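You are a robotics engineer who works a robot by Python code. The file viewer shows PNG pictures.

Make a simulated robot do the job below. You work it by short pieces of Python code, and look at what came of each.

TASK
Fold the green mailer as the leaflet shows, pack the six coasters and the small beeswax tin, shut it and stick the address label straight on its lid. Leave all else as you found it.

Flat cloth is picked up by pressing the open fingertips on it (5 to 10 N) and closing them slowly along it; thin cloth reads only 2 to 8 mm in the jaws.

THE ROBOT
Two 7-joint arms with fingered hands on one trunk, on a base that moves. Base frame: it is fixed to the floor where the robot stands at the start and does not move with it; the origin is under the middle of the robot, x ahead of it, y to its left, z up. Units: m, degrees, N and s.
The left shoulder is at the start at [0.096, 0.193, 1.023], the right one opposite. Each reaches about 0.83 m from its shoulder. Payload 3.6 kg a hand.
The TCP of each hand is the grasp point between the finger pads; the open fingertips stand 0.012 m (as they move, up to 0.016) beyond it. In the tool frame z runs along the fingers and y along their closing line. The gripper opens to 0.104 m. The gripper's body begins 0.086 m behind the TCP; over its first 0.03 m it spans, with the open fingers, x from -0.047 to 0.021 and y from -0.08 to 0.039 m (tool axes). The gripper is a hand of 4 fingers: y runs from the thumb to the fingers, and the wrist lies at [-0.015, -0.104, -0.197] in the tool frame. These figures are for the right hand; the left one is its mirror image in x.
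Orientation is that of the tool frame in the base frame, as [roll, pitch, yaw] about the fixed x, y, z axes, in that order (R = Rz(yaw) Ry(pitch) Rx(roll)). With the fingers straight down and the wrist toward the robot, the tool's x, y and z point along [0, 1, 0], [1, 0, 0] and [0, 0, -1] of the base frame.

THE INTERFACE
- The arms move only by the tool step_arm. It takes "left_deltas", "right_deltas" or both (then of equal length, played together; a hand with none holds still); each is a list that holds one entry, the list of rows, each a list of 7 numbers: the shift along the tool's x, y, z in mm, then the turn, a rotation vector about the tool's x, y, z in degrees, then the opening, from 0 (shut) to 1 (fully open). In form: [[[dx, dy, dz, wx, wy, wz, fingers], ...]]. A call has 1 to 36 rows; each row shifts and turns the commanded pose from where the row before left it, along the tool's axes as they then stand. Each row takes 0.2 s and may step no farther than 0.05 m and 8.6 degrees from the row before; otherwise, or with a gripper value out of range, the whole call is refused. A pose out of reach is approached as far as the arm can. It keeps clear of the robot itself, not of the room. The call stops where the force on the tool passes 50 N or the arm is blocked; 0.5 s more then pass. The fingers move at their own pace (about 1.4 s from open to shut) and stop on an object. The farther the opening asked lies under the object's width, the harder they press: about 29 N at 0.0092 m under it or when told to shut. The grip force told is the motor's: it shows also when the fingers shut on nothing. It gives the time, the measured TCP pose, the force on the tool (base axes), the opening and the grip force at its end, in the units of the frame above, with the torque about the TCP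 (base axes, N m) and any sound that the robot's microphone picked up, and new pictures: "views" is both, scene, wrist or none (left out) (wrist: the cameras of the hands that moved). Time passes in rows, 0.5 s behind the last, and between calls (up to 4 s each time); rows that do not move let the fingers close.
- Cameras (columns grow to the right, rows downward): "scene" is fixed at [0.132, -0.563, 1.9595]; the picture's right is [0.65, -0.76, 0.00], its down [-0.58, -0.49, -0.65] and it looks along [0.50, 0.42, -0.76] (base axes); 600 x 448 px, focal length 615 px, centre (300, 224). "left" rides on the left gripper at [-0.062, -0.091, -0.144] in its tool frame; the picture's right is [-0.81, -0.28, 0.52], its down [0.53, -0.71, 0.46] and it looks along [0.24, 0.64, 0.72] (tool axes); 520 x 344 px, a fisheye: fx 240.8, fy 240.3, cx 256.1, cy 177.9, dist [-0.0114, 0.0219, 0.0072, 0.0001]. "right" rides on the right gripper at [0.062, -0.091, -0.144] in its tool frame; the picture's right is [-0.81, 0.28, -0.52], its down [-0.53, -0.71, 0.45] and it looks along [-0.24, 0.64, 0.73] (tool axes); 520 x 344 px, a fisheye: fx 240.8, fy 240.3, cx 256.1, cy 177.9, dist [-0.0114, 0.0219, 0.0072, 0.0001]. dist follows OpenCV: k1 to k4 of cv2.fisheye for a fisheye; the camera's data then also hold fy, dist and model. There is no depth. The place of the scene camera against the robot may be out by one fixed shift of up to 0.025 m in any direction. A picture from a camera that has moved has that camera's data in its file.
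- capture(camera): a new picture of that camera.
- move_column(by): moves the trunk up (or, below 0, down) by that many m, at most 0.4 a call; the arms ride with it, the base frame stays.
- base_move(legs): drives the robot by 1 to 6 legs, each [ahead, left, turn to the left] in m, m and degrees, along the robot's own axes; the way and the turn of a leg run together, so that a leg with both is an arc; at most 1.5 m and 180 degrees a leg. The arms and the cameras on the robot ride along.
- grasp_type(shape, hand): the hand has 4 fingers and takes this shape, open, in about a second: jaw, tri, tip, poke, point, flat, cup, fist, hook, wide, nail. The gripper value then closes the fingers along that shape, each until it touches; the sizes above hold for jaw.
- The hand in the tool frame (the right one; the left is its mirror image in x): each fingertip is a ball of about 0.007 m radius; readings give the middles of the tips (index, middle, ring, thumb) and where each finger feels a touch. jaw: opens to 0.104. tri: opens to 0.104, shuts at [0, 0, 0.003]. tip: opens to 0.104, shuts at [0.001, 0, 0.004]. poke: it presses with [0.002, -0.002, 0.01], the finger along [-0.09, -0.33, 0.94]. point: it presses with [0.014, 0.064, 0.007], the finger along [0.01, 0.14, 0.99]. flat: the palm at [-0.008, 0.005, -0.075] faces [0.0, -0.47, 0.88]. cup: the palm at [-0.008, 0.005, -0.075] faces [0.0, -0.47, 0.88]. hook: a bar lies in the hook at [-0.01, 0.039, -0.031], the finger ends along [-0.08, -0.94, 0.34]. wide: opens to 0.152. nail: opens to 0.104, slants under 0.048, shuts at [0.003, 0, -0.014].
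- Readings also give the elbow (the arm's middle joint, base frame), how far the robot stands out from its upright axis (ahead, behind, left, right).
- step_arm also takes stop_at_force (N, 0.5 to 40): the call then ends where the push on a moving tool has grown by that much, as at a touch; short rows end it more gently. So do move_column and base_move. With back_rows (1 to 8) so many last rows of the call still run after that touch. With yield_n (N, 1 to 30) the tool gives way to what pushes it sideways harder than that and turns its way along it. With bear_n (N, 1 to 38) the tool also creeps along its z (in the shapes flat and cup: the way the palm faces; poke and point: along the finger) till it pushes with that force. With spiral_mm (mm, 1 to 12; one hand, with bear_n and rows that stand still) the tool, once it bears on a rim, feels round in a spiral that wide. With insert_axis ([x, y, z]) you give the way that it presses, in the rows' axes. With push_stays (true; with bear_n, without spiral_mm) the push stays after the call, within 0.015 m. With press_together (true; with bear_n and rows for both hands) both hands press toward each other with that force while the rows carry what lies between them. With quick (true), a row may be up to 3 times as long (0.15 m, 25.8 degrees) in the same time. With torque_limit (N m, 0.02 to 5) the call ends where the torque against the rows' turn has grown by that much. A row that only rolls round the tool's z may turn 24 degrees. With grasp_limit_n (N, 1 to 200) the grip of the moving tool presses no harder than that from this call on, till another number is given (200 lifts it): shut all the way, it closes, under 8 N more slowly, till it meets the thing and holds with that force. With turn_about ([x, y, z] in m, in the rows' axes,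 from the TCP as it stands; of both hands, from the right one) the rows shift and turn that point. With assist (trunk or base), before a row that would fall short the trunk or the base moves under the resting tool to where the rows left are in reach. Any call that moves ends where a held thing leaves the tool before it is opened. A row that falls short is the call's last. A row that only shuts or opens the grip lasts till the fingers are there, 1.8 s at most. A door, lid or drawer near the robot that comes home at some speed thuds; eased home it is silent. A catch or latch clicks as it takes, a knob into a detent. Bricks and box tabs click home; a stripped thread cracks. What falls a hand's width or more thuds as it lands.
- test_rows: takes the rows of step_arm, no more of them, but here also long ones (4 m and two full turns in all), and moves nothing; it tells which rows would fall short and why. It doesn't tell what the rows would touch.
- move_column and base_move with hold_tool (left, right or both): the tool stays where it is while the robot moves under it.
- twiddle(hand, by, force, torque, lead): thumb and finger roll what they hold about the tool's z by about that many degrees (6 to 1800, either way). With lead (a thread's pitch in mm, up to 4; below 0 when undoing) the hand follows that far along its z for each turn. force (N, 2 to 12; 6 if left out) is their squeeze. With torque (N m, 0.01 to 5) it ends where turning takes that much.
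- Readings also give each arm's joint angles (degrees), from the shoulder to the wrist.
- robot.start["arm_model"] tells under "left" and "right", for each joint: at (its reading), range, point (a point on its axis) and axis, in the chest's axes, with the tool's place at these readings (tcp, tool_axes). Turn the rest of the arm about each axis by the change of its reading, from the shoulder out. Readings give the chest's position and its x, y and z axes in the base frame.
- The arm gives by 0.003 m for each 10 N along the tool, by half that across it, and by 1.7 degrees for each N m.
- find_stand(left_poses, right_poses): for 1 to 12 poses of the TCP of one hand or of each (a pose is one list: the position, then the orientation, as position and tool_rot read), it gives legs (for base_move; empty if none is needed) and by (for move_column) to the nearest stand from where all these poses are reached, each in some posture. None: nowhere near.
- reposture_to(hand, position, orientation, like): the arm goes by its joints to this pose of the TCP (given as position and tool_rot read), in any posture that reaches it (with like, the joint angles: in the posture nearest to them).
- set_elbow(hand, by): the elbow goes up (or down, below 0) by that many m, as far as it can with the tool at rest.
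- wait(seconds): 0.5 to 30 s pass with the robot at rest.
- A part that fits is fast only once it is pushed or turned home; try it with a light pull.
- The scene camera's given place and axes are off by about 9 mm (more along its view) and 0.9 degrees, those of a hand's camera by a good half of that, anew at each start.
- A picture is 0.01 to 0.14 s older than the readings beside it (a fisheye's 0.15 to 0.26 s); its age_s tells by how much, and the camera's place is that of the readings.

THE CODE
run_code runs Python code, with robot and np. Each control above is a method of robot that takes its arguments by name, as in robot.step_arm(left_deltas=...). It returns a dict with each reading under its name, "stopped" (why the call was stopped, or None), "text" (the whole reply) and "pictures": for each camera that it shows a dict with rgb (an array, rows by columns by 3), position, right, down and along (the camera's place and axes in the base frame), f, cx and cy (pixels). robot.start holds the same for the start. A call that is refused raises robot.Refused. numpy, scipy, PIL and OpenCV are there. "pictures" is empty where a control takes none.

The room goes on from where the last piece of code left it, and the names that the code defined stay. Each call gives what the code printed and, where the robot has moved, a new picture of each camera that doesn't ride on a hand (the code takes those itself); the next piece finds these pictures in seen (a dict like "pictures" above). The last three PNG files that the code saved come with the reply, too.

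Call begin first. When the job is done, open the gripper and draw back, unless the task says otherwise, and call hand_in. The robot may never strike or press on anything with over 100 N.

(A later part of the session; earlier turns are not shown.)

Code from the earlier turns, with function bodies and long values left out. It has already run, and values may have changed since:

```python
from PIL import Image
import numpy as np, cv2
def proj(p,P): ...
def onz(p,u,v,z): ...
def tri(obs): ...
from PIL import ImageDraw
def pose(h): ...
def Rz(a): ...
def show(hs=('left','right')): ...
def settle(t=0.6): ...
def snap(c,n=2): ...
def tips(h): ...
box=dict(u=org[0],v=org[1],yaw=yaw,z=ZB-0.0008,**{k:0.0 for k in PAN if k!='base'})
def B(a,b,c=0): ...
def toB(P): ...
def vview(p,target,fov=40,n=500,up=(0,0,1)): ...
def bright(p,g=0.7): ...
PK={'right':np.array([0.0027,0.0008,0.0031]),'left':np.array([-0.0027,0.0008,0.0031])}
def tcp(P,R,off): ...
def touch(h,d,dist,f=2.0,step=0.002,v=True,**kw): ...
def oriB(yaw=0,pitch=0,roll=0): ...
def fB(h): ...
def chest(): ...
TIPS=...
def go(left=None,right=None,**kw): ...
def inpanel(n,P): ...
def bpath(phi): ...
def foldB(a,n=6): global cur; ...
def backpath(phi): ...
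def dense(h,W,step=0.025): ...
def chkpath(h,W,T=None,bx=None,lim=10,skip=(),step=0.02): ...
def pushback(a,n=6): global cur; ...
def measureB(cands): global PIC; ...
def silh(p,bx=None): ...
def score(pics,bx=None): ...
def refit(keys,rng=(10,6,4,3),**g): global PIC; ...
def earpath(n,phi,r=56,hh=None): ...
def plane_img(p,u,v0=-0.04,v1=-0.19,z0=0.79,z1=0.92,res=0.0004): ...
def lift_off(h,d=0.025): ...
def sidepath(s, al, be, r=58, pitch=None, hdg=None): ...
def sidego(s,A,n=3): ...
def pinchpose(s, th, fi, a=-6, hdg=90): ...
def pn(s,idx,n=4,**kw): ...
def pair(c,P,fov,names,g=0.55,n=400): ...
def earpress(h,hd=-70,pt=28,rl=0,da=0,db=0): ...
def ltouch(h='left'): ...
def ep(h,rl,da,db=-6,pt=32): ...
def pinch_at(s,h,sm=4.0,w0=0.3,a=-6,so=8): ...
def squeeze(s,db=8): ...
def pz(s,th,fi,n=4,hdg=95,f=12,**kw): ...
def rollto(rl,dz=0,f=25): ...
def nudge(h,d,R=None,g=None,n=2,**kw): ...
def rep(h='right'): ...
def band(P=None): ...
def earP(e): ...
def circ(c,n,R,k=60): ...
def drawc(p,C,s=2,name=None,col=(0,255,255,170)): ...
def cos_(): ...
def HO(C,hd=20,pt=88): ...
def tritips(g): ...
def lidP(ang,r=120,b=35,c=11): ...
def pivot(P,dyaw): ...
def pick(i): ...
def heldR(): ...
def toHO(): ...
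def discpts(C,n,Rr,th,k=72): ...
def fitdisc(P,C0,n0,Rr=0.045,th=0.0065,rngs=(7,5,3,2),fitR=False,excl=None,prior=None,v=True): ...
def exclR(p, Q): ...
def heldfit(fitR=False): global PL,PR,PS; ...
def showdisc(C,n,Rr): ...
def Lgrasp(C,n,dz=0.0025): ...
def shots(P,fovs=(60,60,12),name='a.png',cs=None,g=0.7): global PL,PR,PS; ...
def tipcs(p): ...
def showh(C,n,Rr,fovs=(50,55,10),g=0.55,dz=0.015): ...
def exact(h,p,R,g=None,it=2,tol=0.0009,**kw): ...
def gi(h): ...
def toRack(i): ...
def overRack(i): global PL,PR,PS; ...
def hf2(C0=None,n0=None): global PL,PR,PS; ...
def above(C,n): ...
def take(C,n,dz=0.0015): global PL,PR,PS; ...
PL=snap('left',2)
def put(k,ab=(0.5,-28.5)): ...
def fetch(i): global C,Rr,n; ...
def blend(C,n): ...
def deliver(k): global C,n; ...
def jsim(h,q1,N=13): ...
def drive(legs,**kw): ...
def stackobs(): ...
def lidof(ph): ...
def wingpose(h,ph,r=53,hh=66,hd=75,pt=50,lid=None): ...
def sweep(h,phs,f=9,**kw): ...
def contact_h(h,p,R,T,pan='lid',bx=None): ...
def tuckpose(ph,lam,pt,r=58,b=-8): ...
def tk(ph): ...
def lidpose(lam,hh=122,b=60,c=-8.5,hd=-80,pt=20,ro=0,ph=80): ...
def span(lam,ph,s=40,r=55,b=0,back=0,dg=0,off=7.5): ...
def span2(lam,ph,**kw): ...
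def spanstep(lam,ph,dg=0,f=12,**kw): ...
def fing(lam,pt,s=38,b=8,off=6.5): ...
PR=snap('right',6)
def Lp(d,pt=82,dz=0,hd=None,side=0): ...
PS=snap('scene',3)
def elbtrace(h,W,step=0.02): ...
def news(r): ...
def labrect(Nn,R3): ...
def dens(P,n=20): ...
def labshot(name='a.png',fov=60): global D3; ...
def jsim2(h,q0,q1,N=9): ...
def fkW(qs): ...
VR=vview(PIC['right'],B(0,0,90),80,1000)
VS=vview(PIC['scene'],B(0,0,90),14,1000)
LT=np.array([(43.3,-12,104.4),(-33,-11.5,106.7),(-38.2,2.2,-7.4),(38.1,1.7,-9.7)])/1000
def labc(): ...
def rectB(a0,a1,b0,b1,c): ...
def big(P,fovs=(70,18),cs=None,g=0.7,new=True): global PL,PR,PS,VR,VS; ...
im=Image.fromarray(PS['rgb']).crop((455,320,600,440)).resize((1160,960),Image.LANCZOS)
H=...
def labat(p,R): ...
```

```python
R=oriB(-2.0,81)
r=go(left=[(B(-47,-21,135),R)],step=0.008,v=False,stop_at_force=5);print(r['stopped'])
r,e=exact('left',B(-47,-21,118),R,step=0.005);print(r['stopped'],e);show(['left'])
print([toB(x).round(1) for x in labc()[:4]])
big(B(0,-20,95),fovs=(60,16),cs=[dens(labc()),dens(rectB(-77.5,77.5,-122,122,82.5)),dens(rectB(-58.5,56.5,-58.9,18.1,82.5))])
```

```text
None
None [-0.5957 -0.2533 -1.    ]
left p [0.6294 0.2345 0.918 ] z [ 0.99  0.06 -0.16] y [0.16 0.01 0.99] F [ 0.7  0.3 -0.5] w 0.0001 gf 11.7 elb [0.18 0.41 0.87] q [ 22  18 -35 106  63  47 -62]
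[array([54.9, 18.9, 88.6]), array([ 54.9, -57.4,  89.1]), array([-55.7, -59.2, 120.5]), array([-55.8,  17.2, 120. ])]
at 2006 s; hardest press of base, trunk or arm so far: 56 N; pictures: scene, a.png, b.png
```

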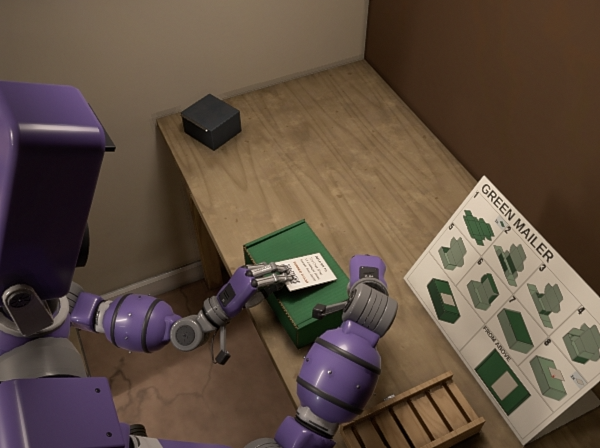

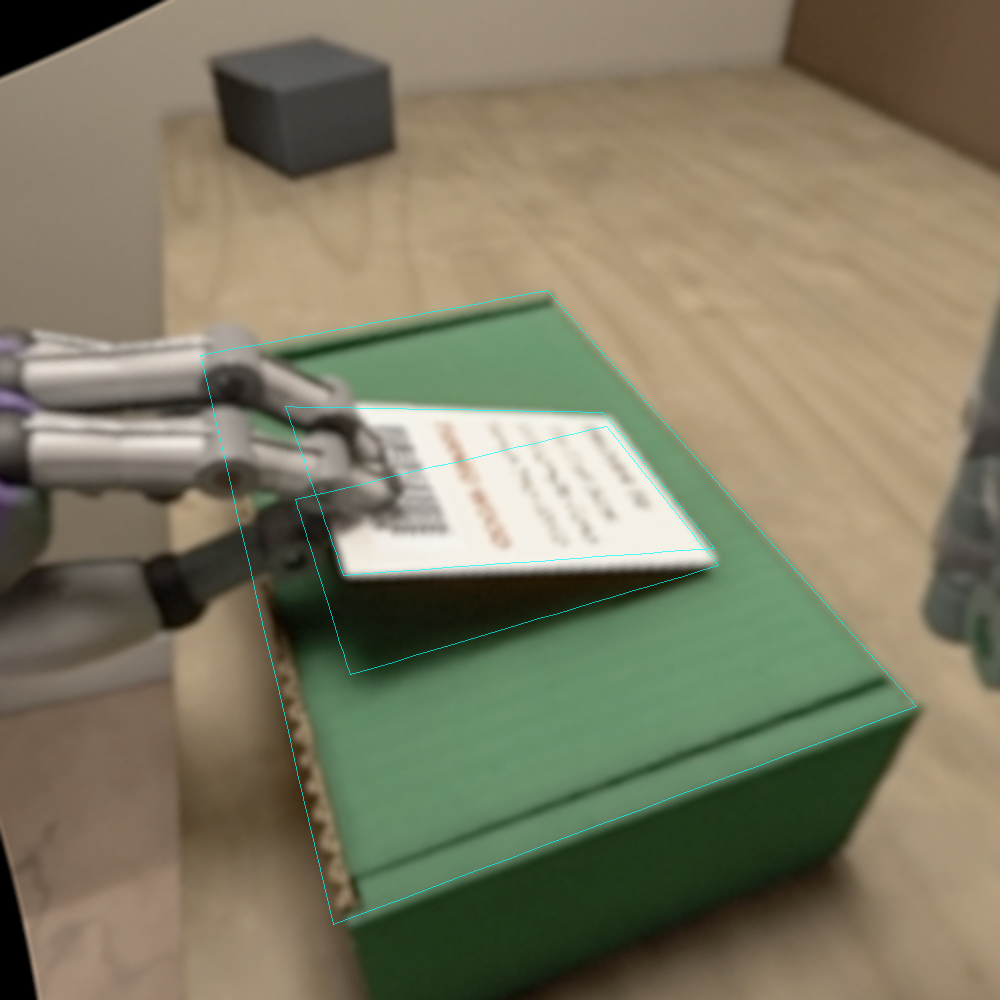

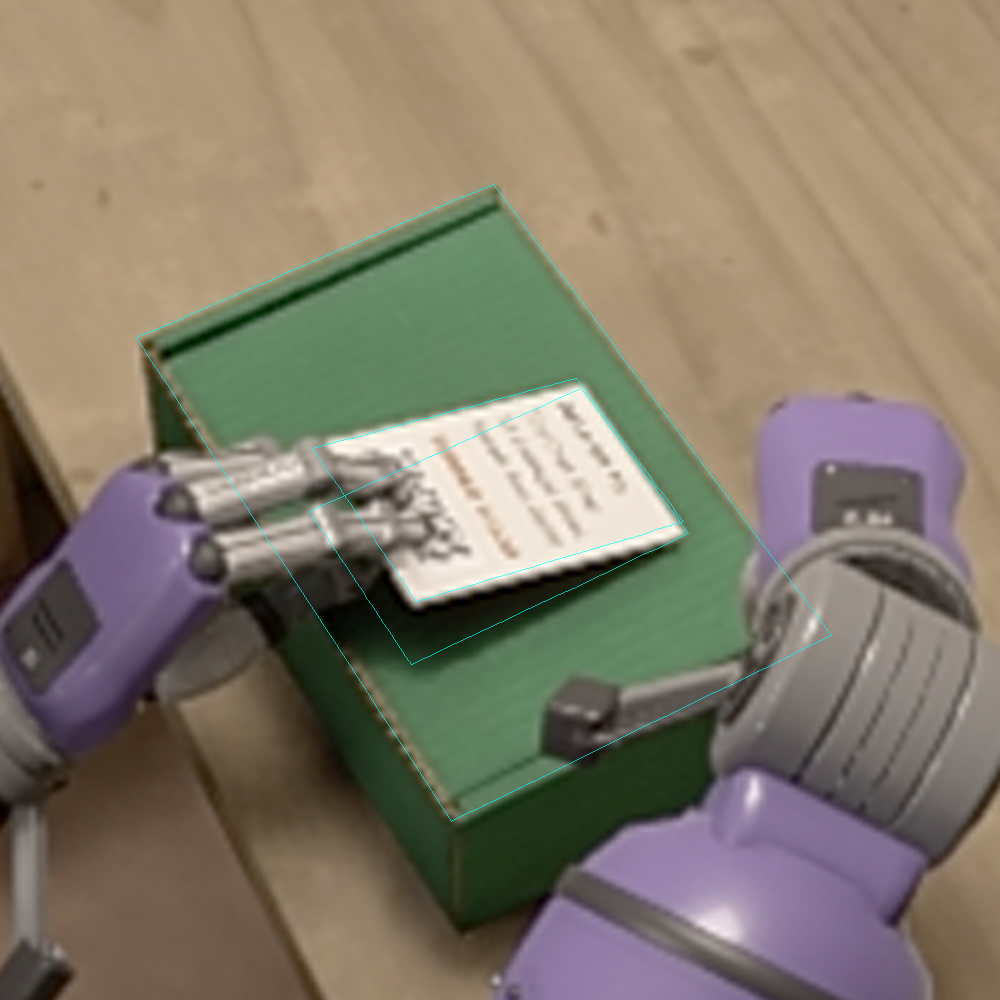

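```python
for n,(a,b) in dict(FL=((612,413),(583,381)),FR=((718,565),(688,535)),NR=((345,577),(413,608))).items():
    X,e=tri([(VR,a[0]/2,a[1]/2),(VS,b[0]/2,b[1]/2)]);print(n,toB(X).round(1),np.round(np.array(e)*1000,1), 'onz',toB(onz(VR,a[0]/2,a[1]/2,0.8835)).round(1),toB(onz(VS,b[0]/2,b[1]/2,0.8835)).round(1))
def topv(p,c=82.5,res=4,a0=-90,a1=90,b0=-135,b1=135):
    aa,bb=np.meshgrid(np.arange(a1,a0,-1/res),np.arange(b1,b0,-1/res),indexing='ij')
    P=B(0,0,0)+np.stack([aa,bb,np.full_like(aa,c)],-1)@Rz(box['yaw']).T/1000
    uv=proj(p,P).astype(np.float32)
    im=Image.fromarray(cv2.remap(p['rgb'],uv[...,0],uv[...,1],cv2.INTER_CUBIC));d=ImageDraw.Draw(im,'RGBA')
    for A0,A1,B0,B1 in((-77.5,77.5,-122,122),(-58.5,56.5,-58.9,18.1)):
        d.rectangle([(b1-B1)*res,(a1-A1)*res,(b1-B0)*res,(a1-A0)*res],outline=(0,255,255,160))
    return im
topv(bright(PR,0.8)).save('a.png');topv(bright(PS,0.8)).save('b.png')
labshot('c.png',70)
```

```text
FL [56.  14.9 90.5] [0.5 0.5] onz [62.1 24.4 82.5] [58.8 20.4 82.5]
FR [ 55.  -60.9  85. ] [0.1 0.1] onz [ 56.6 -58.8  82.5] [ 56.  -59.5  82.5]
NR [-56.3 -59.2 118.6] [1.2 1.2] onz [-51.2 -22.8  82.5] [-46.2 -38.2  82.5]
at 2006 s; hardest press of base, trunk or arm so far: 56 N; pictures: scene, a.png, b.png, c.png
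```

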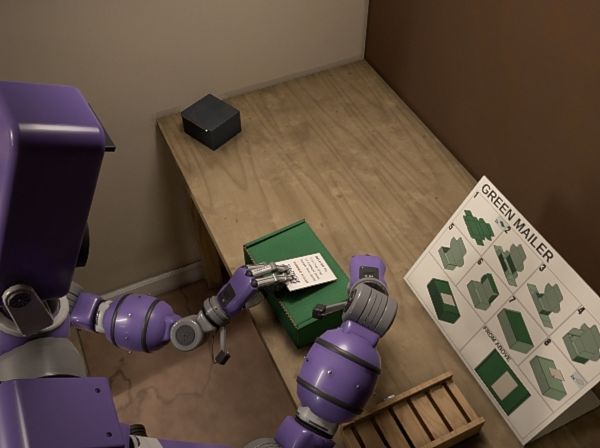

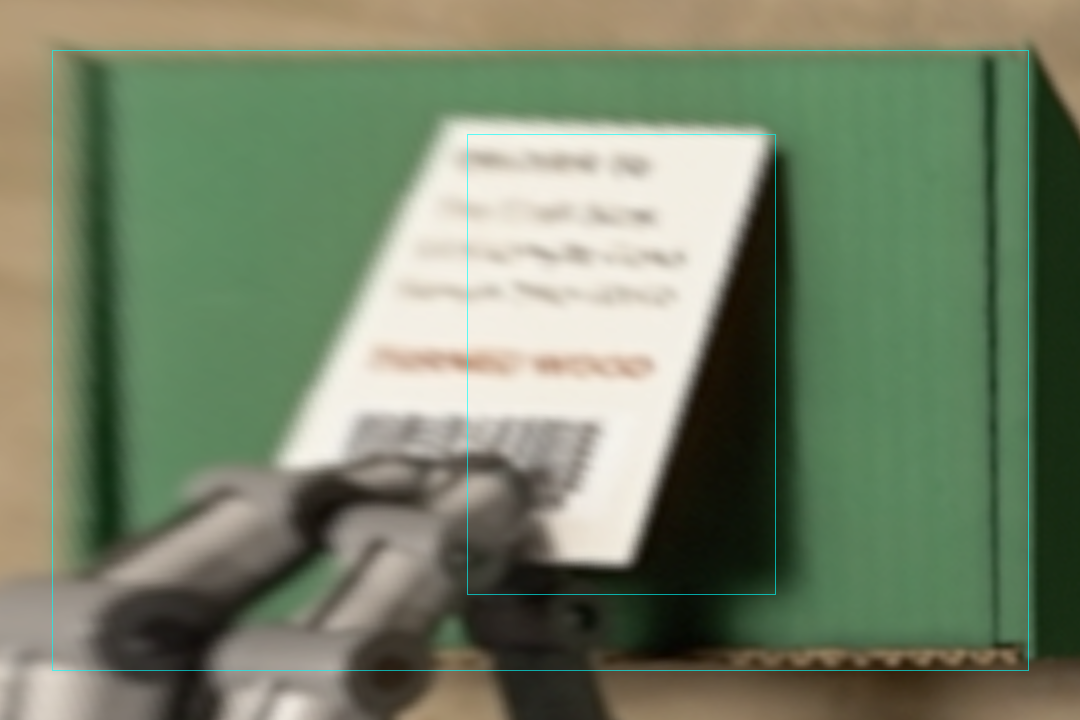

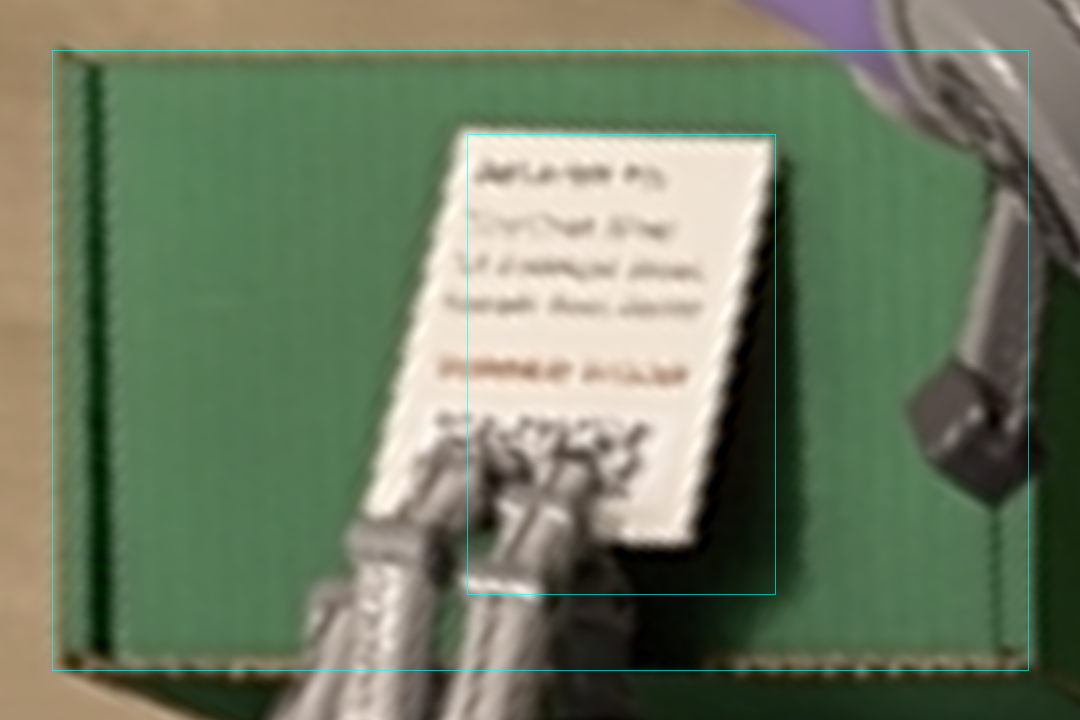

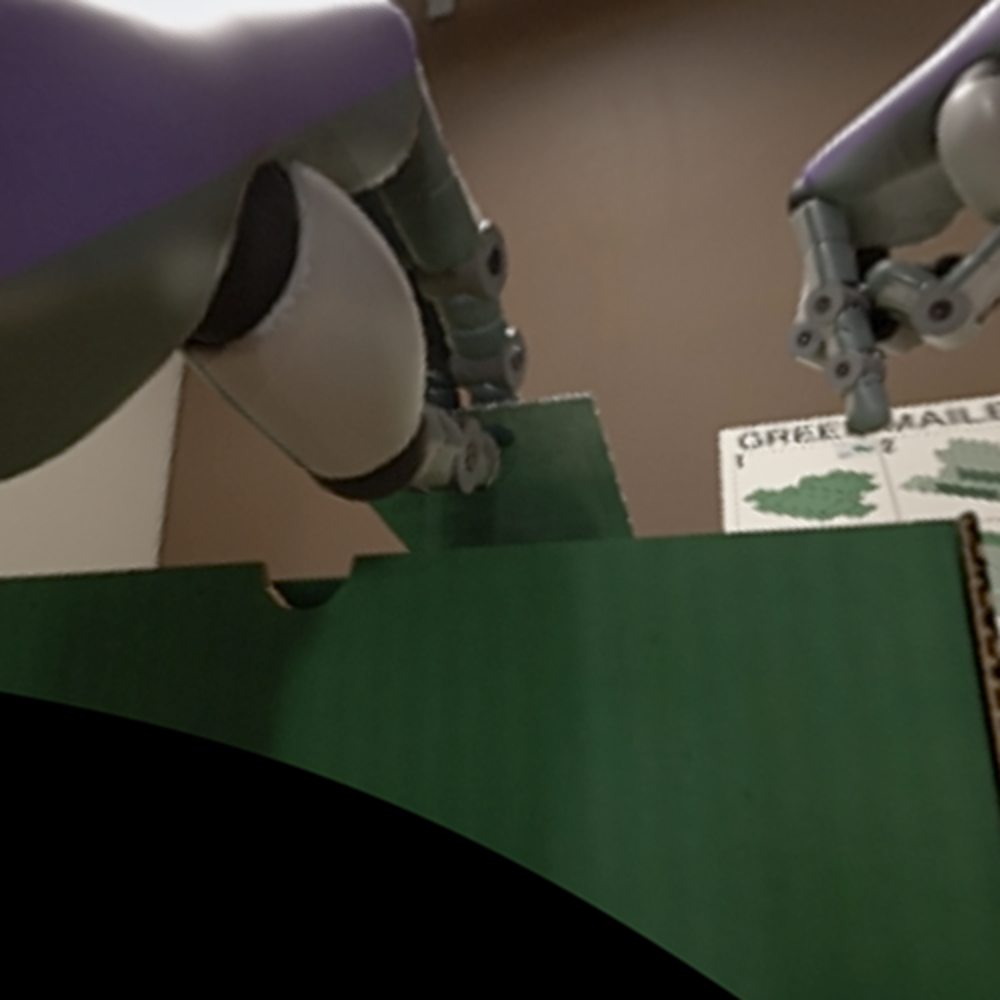

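```python
R=oriB(-1.2,81)
r=go(left=[(B(-47.5,-20.3,121),R,None,3)],step=0.004,v=False)
r=go(left=[(B(-47.5,-20.3,112),R,None,4)],step=0.002,v=False,stop_at_force=3);print(r['stopped']);settle();show(['left']);print(toB(pose('left')[0]))
big(B(0,-20,95),fovs=(50,14),cs=[dens(rectB(-77.5,77.5,-122,122,82.5)),dens(rectB(-58.5,56.5,-58.9,18.1,82.5))])
topv(bright(PR,0.8)).save('c.png')
```

```text
None
left p [0.6282 0.2353 0.9114] z [ 0.99  0.06 -0.15] y [0.15 0.02 0.99] F [ 0.3 -0.1  0.7] w 0.0001 gf 11.9 elb [0.18 0.4  0.87] q [ 22  18 -35 105  62  48 -61]
[-48.7702 -20.3363 110.4   ]
at 2010 s; hardest press of base, trunk or arm so far: 56 N; pictures: scene, a.png, b.png, c.png
```

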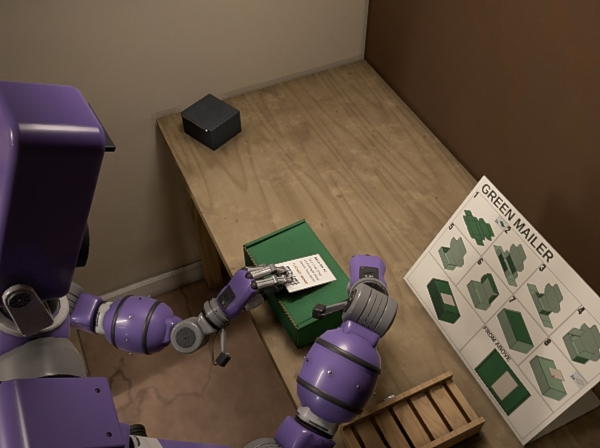

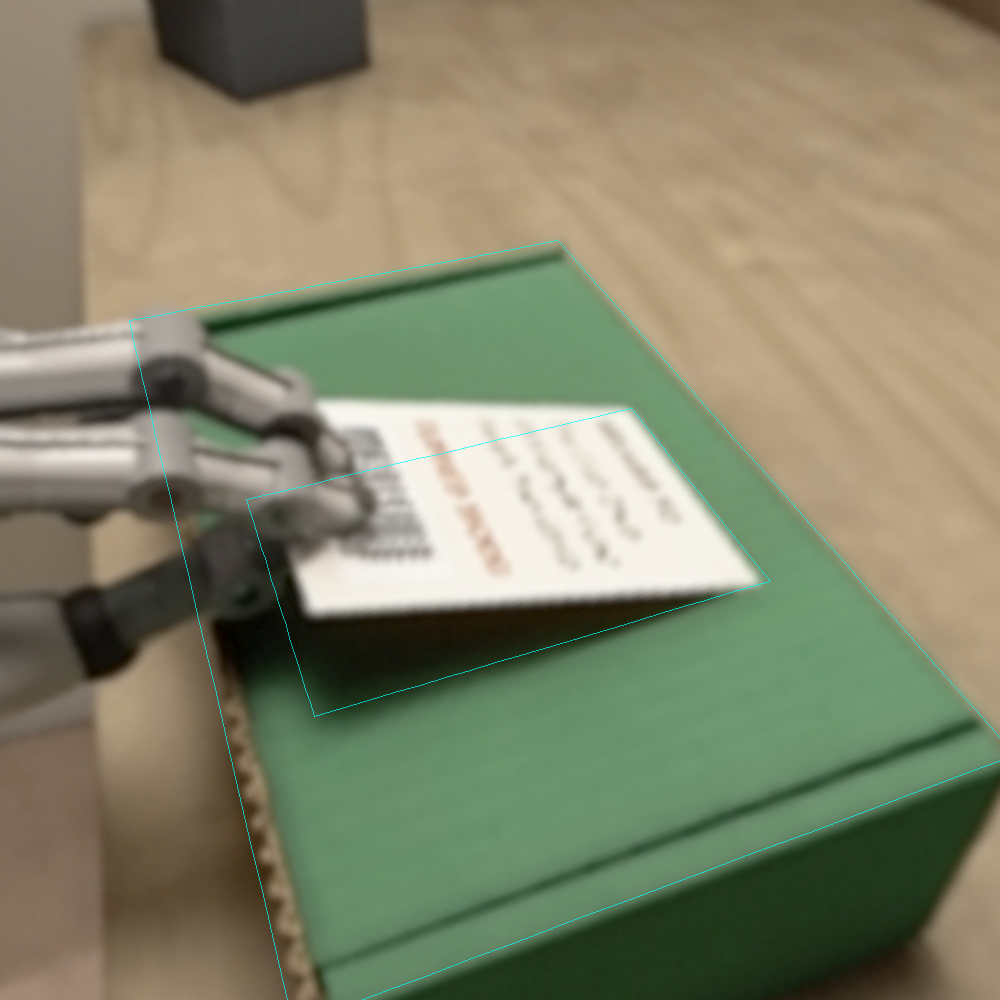

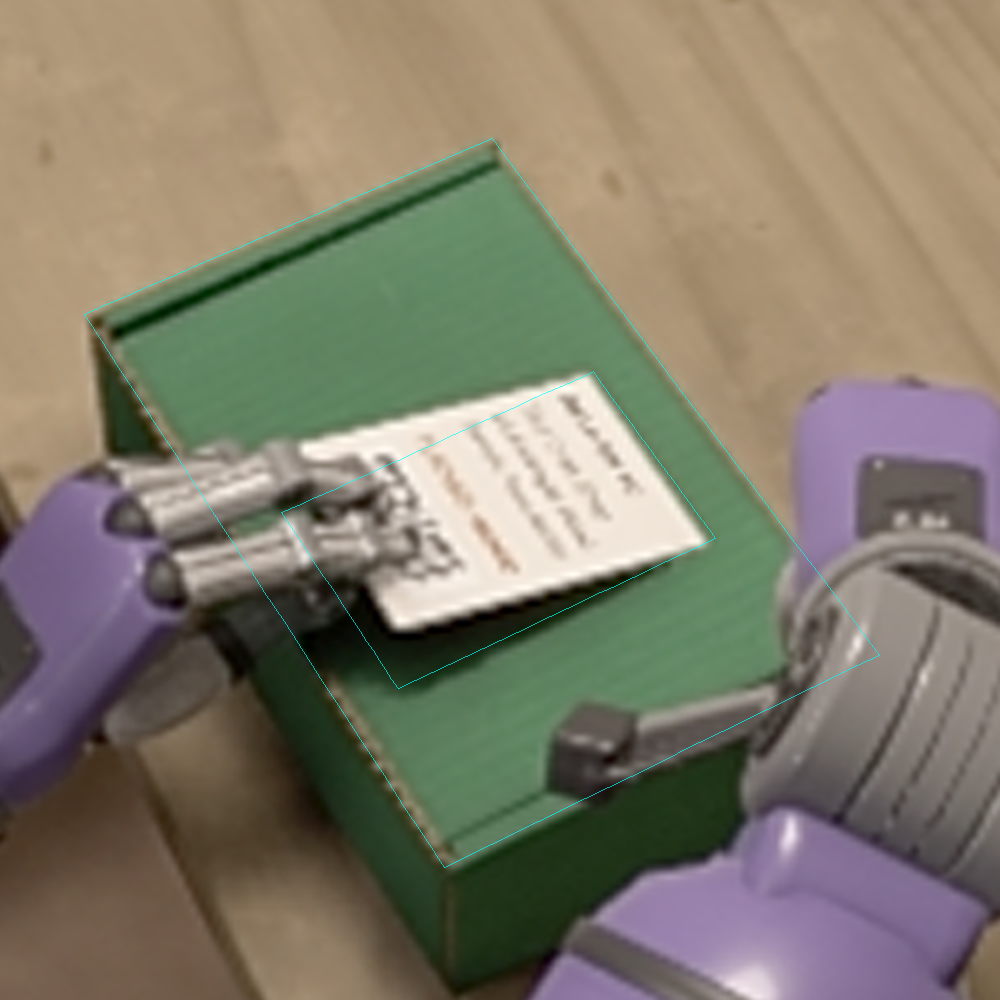

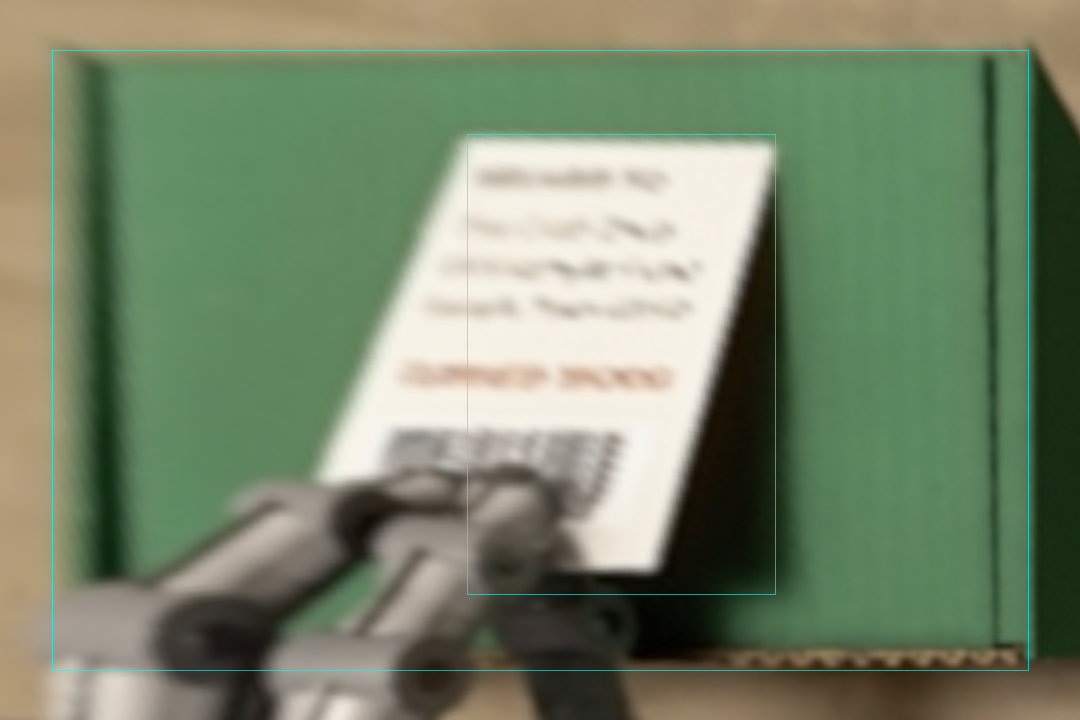

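```python
for n,(a,b) in dict(FL=((634,407),(591,372)),FR=((767,586),(712,543)),NR=((309,619),(394,634))).items():
    X,e=tri([(VR,a[0]/2,a[1]/2),(VS,b[0]/2,b[1]/2)]);print(n,toB(X).round(1),np.round(np.array(e)*1000,1))
print(PK, TIPS['poke'])
nudge('left',(1.8,0.3,0),R=oriB(-0.9,81),n=3);print(toB(pose('left')[0]))
Rr=oriB(55,15)
r=go(right=[(tcp(B(46,-70,125),Rr,PK['right']),Rr),(tcp(B(46,-20,105),Rr,PK['right']),Rr)],step=0.01,stop_at_force=4);print(r['stopped'])
big(B(0,-20,95),fovs=(70,14),cs=[dens(rectB(-77.5,77.5,-122,122,82.5)),dens(rectB(-58.5,56.5,-58.9,18.1,82.5))])
topv(bright(PR,0.8)).save('c.png');print([toB(t).round(1) for t in tips('right')])
```

```text
FL [56.  17.  83.7] [0.7 0.7]
FR [ 54.4 -60.6  83.1] [0.2 0.2]
NR [-56.3 -54.6 107. ] [1.2 1.2]
{'right': array([0.0027, 0.0008, 0.0031]), 'left': array([-0.0027,  0.0008,  0.0031])} [[2.7, 0.8, 3.1], [-8.6, -3.5, -46.8], [-24.7, -6.9, -55], [5.2, -3.2, -40.8]]
[-46.4862 -18.9971 109.4   ]
right p [0.7236 0.2413 0.9076] z [ 0.13  0.22 -0.97] y [0.49 0.83 0.25] F [ 0.9 -0.3  0.6] w 0.0 gf 0.0 elb [ 0.44 -0.07  0.99] q [ 78   6 -43  76  53 -61 -18]
None
[array([ 46. , -19.6, 103.9]), array([ 45.9, -40.4, 151.8]), array([ 55.2, -53.6, 158.1]), array([ 34.5, -30.4, 146. ])]
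at 2017 s; hardest press of base, trunk or arm so far: 56 N; pictures: scene, a.png, b.png, c.png
```

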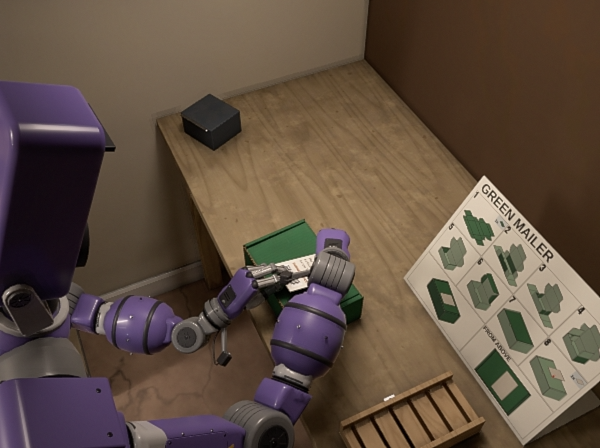

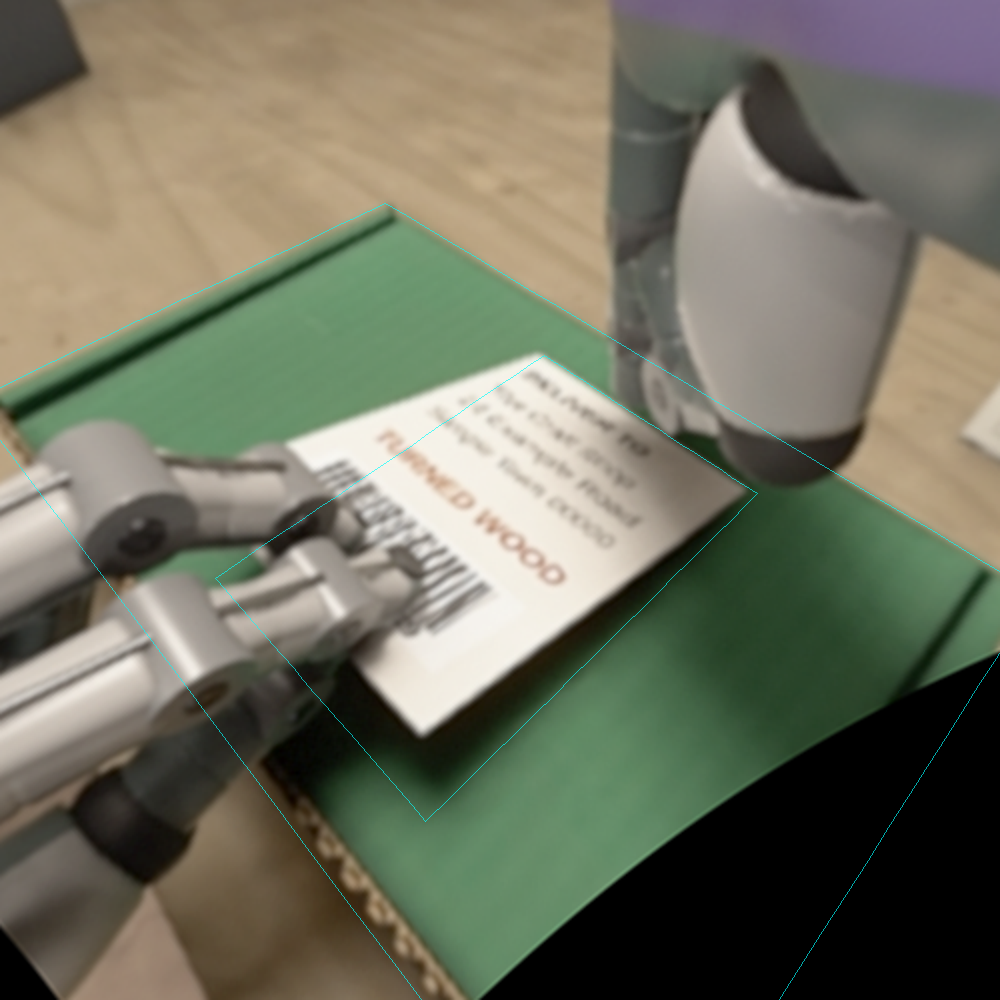

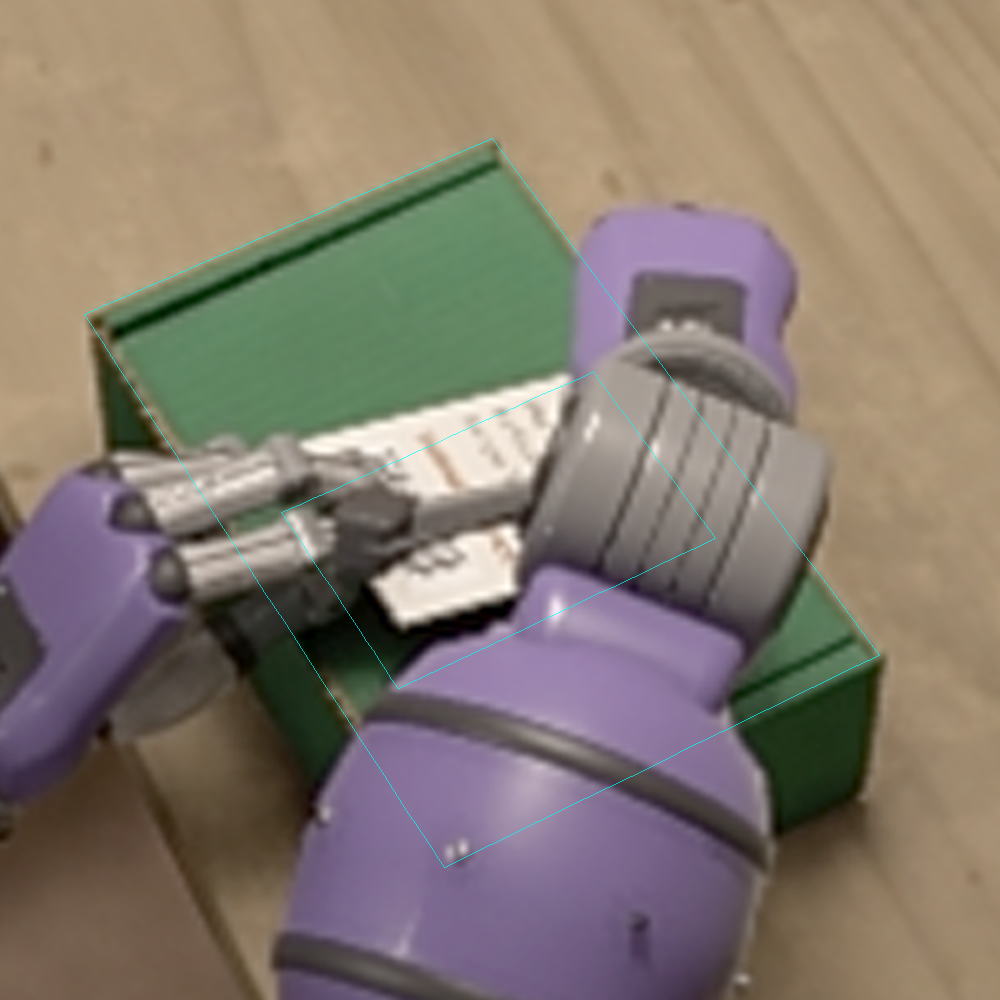

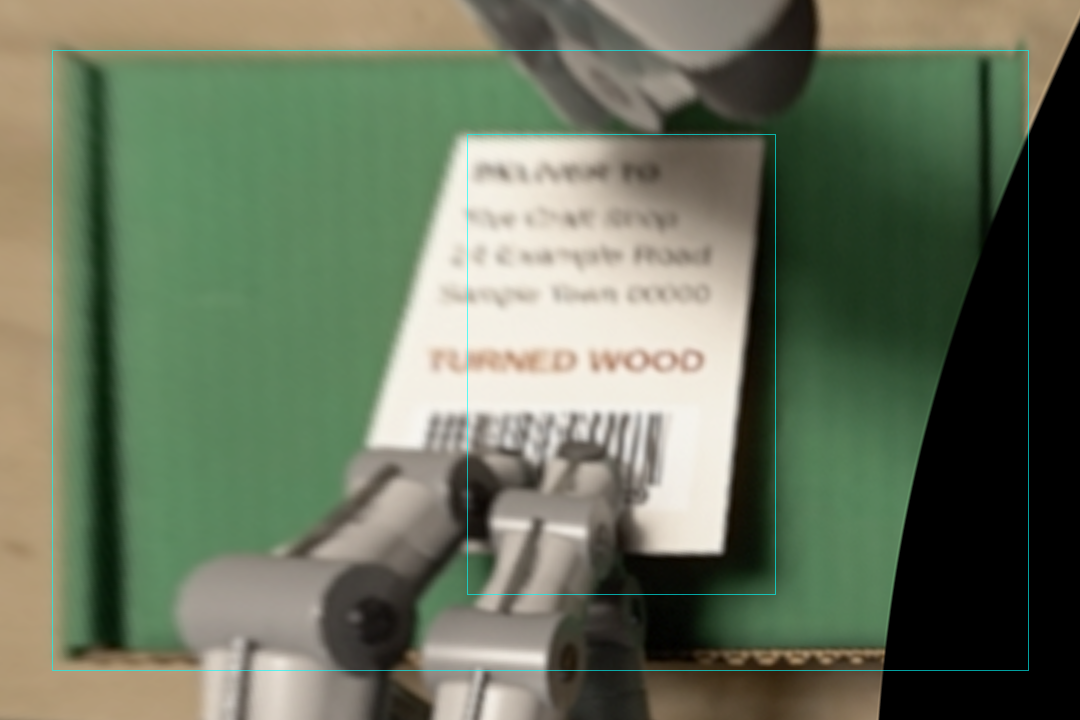

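```python
PL=snap('left',3)
VL=vview(bright(PL,0.55),B(-40,-40,105),40,500);drawc(VL,[],2).save('a.png')
VR2=vview(bright(PR,1.0),B(0,-20,95),45,500);drawc(VR2,[],2).save('b.png')
print(toB(PR['position']),toB(PL['position']),toB(PS['position']))
```

```text
[-73.5451 -94.6242 229.0087] [-201.3017  -82.6565   46.0145] [-373.2653 -675.7599 1136.0421]
at 2017 s; hardest press of base, trunk or arm so far: 56 N; pictures: a.png, b.png
```

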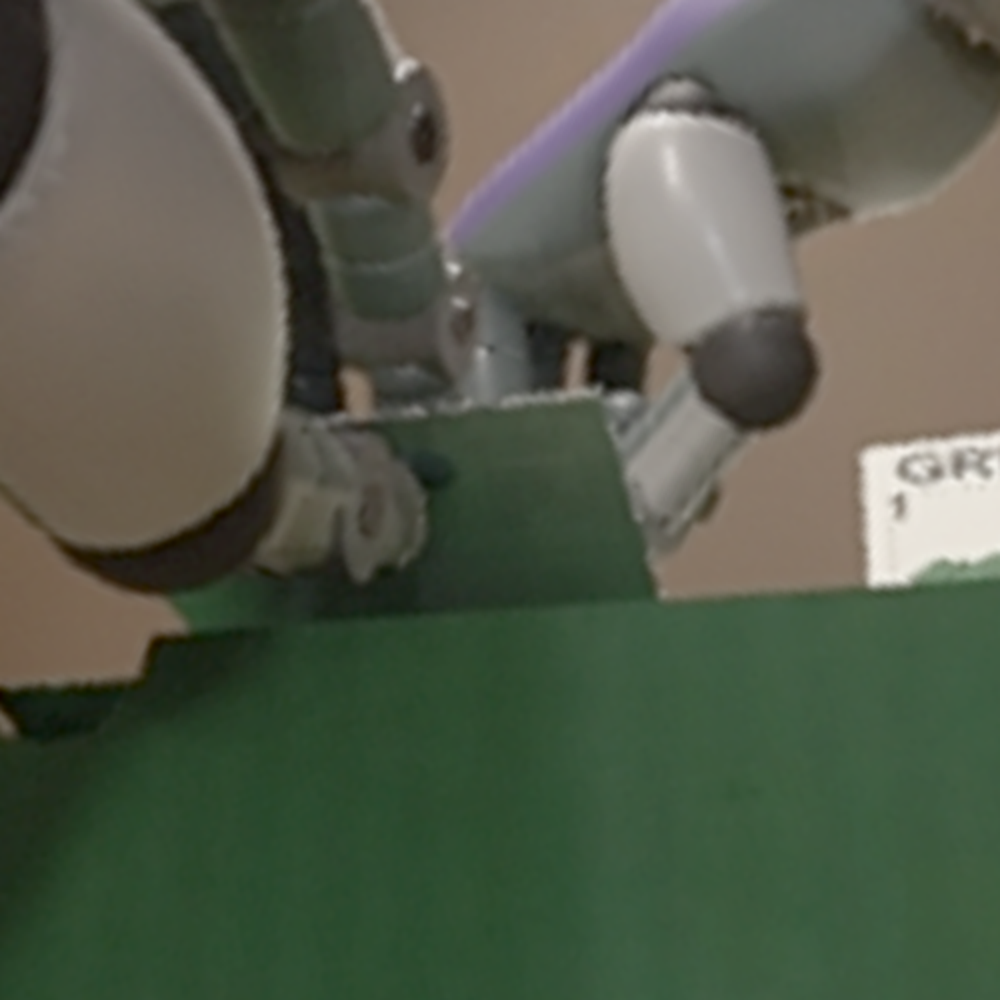

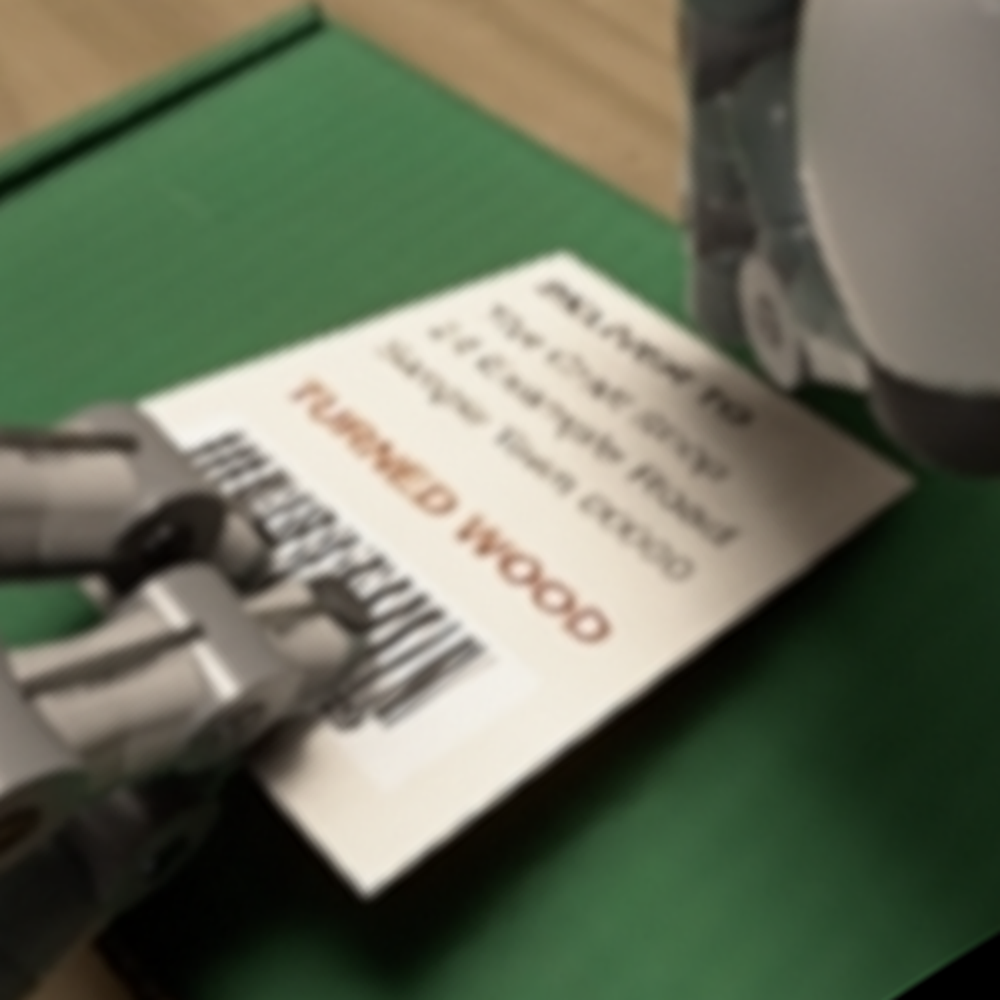

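```python
X,e=tri([(VR2,367/2,900/2),(VL,601/2,392/2)]);print('NR',toB(X).round(1),np.round(np.array(e)*1000,1))
X,e=tri([(VR2,367/2,900/2),(VL,601/2,392/2),(VS,403/2,629/2)]);print('NR3',toB(X).round(1),np.round(np.array(e)*1000,1))
for c in (82,83,84,85): print(c,'FL',toB(onz(VR2,561/2,248/2,0.801+c/1000)).round(1),'FR',toB(onz(VR2,918/2,483/2,0.801+c/1000)).round(1))
print('back',[toB(onz(VR2,x/2,y/2,0.8835)).round(1) for x,y in((335,22),(680,232))])
```

```text
NR [-53.5 -55.9 112.6] [0.1 0.1]
NR3 [-54.4 -56.4 111.6] [1.3 0.5 1.5]
82 FL [56.6 21.4 82. ] FR [ 56.  -56.2  82. ]
83 FL [55.8 20.6 83. ] FR [ 55.2 -56.5  83. ]
84 FL [54.9 19.8 84. ] FR [ 54.3 -56.7  84. ]
85 FL [54.  19.1 85. ] FR [ 53.4 -57.   85. ]
back [array([ 75.7, 109.2,  82.5]), array([75.3,  8.6, 82.5])]
at 2017 s; hardest press of base, trunk or arm so far: 56 N; pictures: none, as the robot has not moved
```

```python
nudge('left',(0.3,-2.0,0),n=3);settle();print(toB(pose('left')[0]))
PR=snap('right',3);topv(bright(PR,0.8)).save('a.png')
r=go(right=[(tcp(B(48,-20.4,100),Rr,PK['right']),Rr)],step=0.004,v=False)
r=touch('right',(0,0,-1),0.016,f=3,step=0.001);print(r['stopped'],[toB(t).round(1) for t in tips('right')][0],fB('right'),fB('left'))
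settle();PR=snap('right',3);topv(bright(PR,0.8)).save('b.png');drawc(vview(bright(PR,0.8),B(0,-20,95),60,500),[],2).save('c.png')
```

```text
[-46.3999 -21.9369 109.6   ]
right p [0.7261 0.2397 0.8952] z [ 0.13  0.22 -0.97] y [0.49 0.84 0.25] F [-0.1  0.2  0.6] w 0.0 gf 0.0 elb [ 0.45 -0.07  0.99] q [ 78   6 -43  75  53 -60 -19]
STOPPED stopped in row 11 (right hand): the force on the tool changed by as much as was asked; the commanded pose now lies on the row's line, as far along as the tool got
stopped in row 11 (right hand): the force on the tool changed by as much as was asked; the commanded pose now lies on the row's line, as far along as the tool got [ 48.2 -21.9  91.3] [-0.1  0.2  0.6] [-0.2 -0.5  0.7]
at 2023 s; hardest press of base, trunk or arm so far: 56 N; pictures: scene, a.png, b.png, c.png
```

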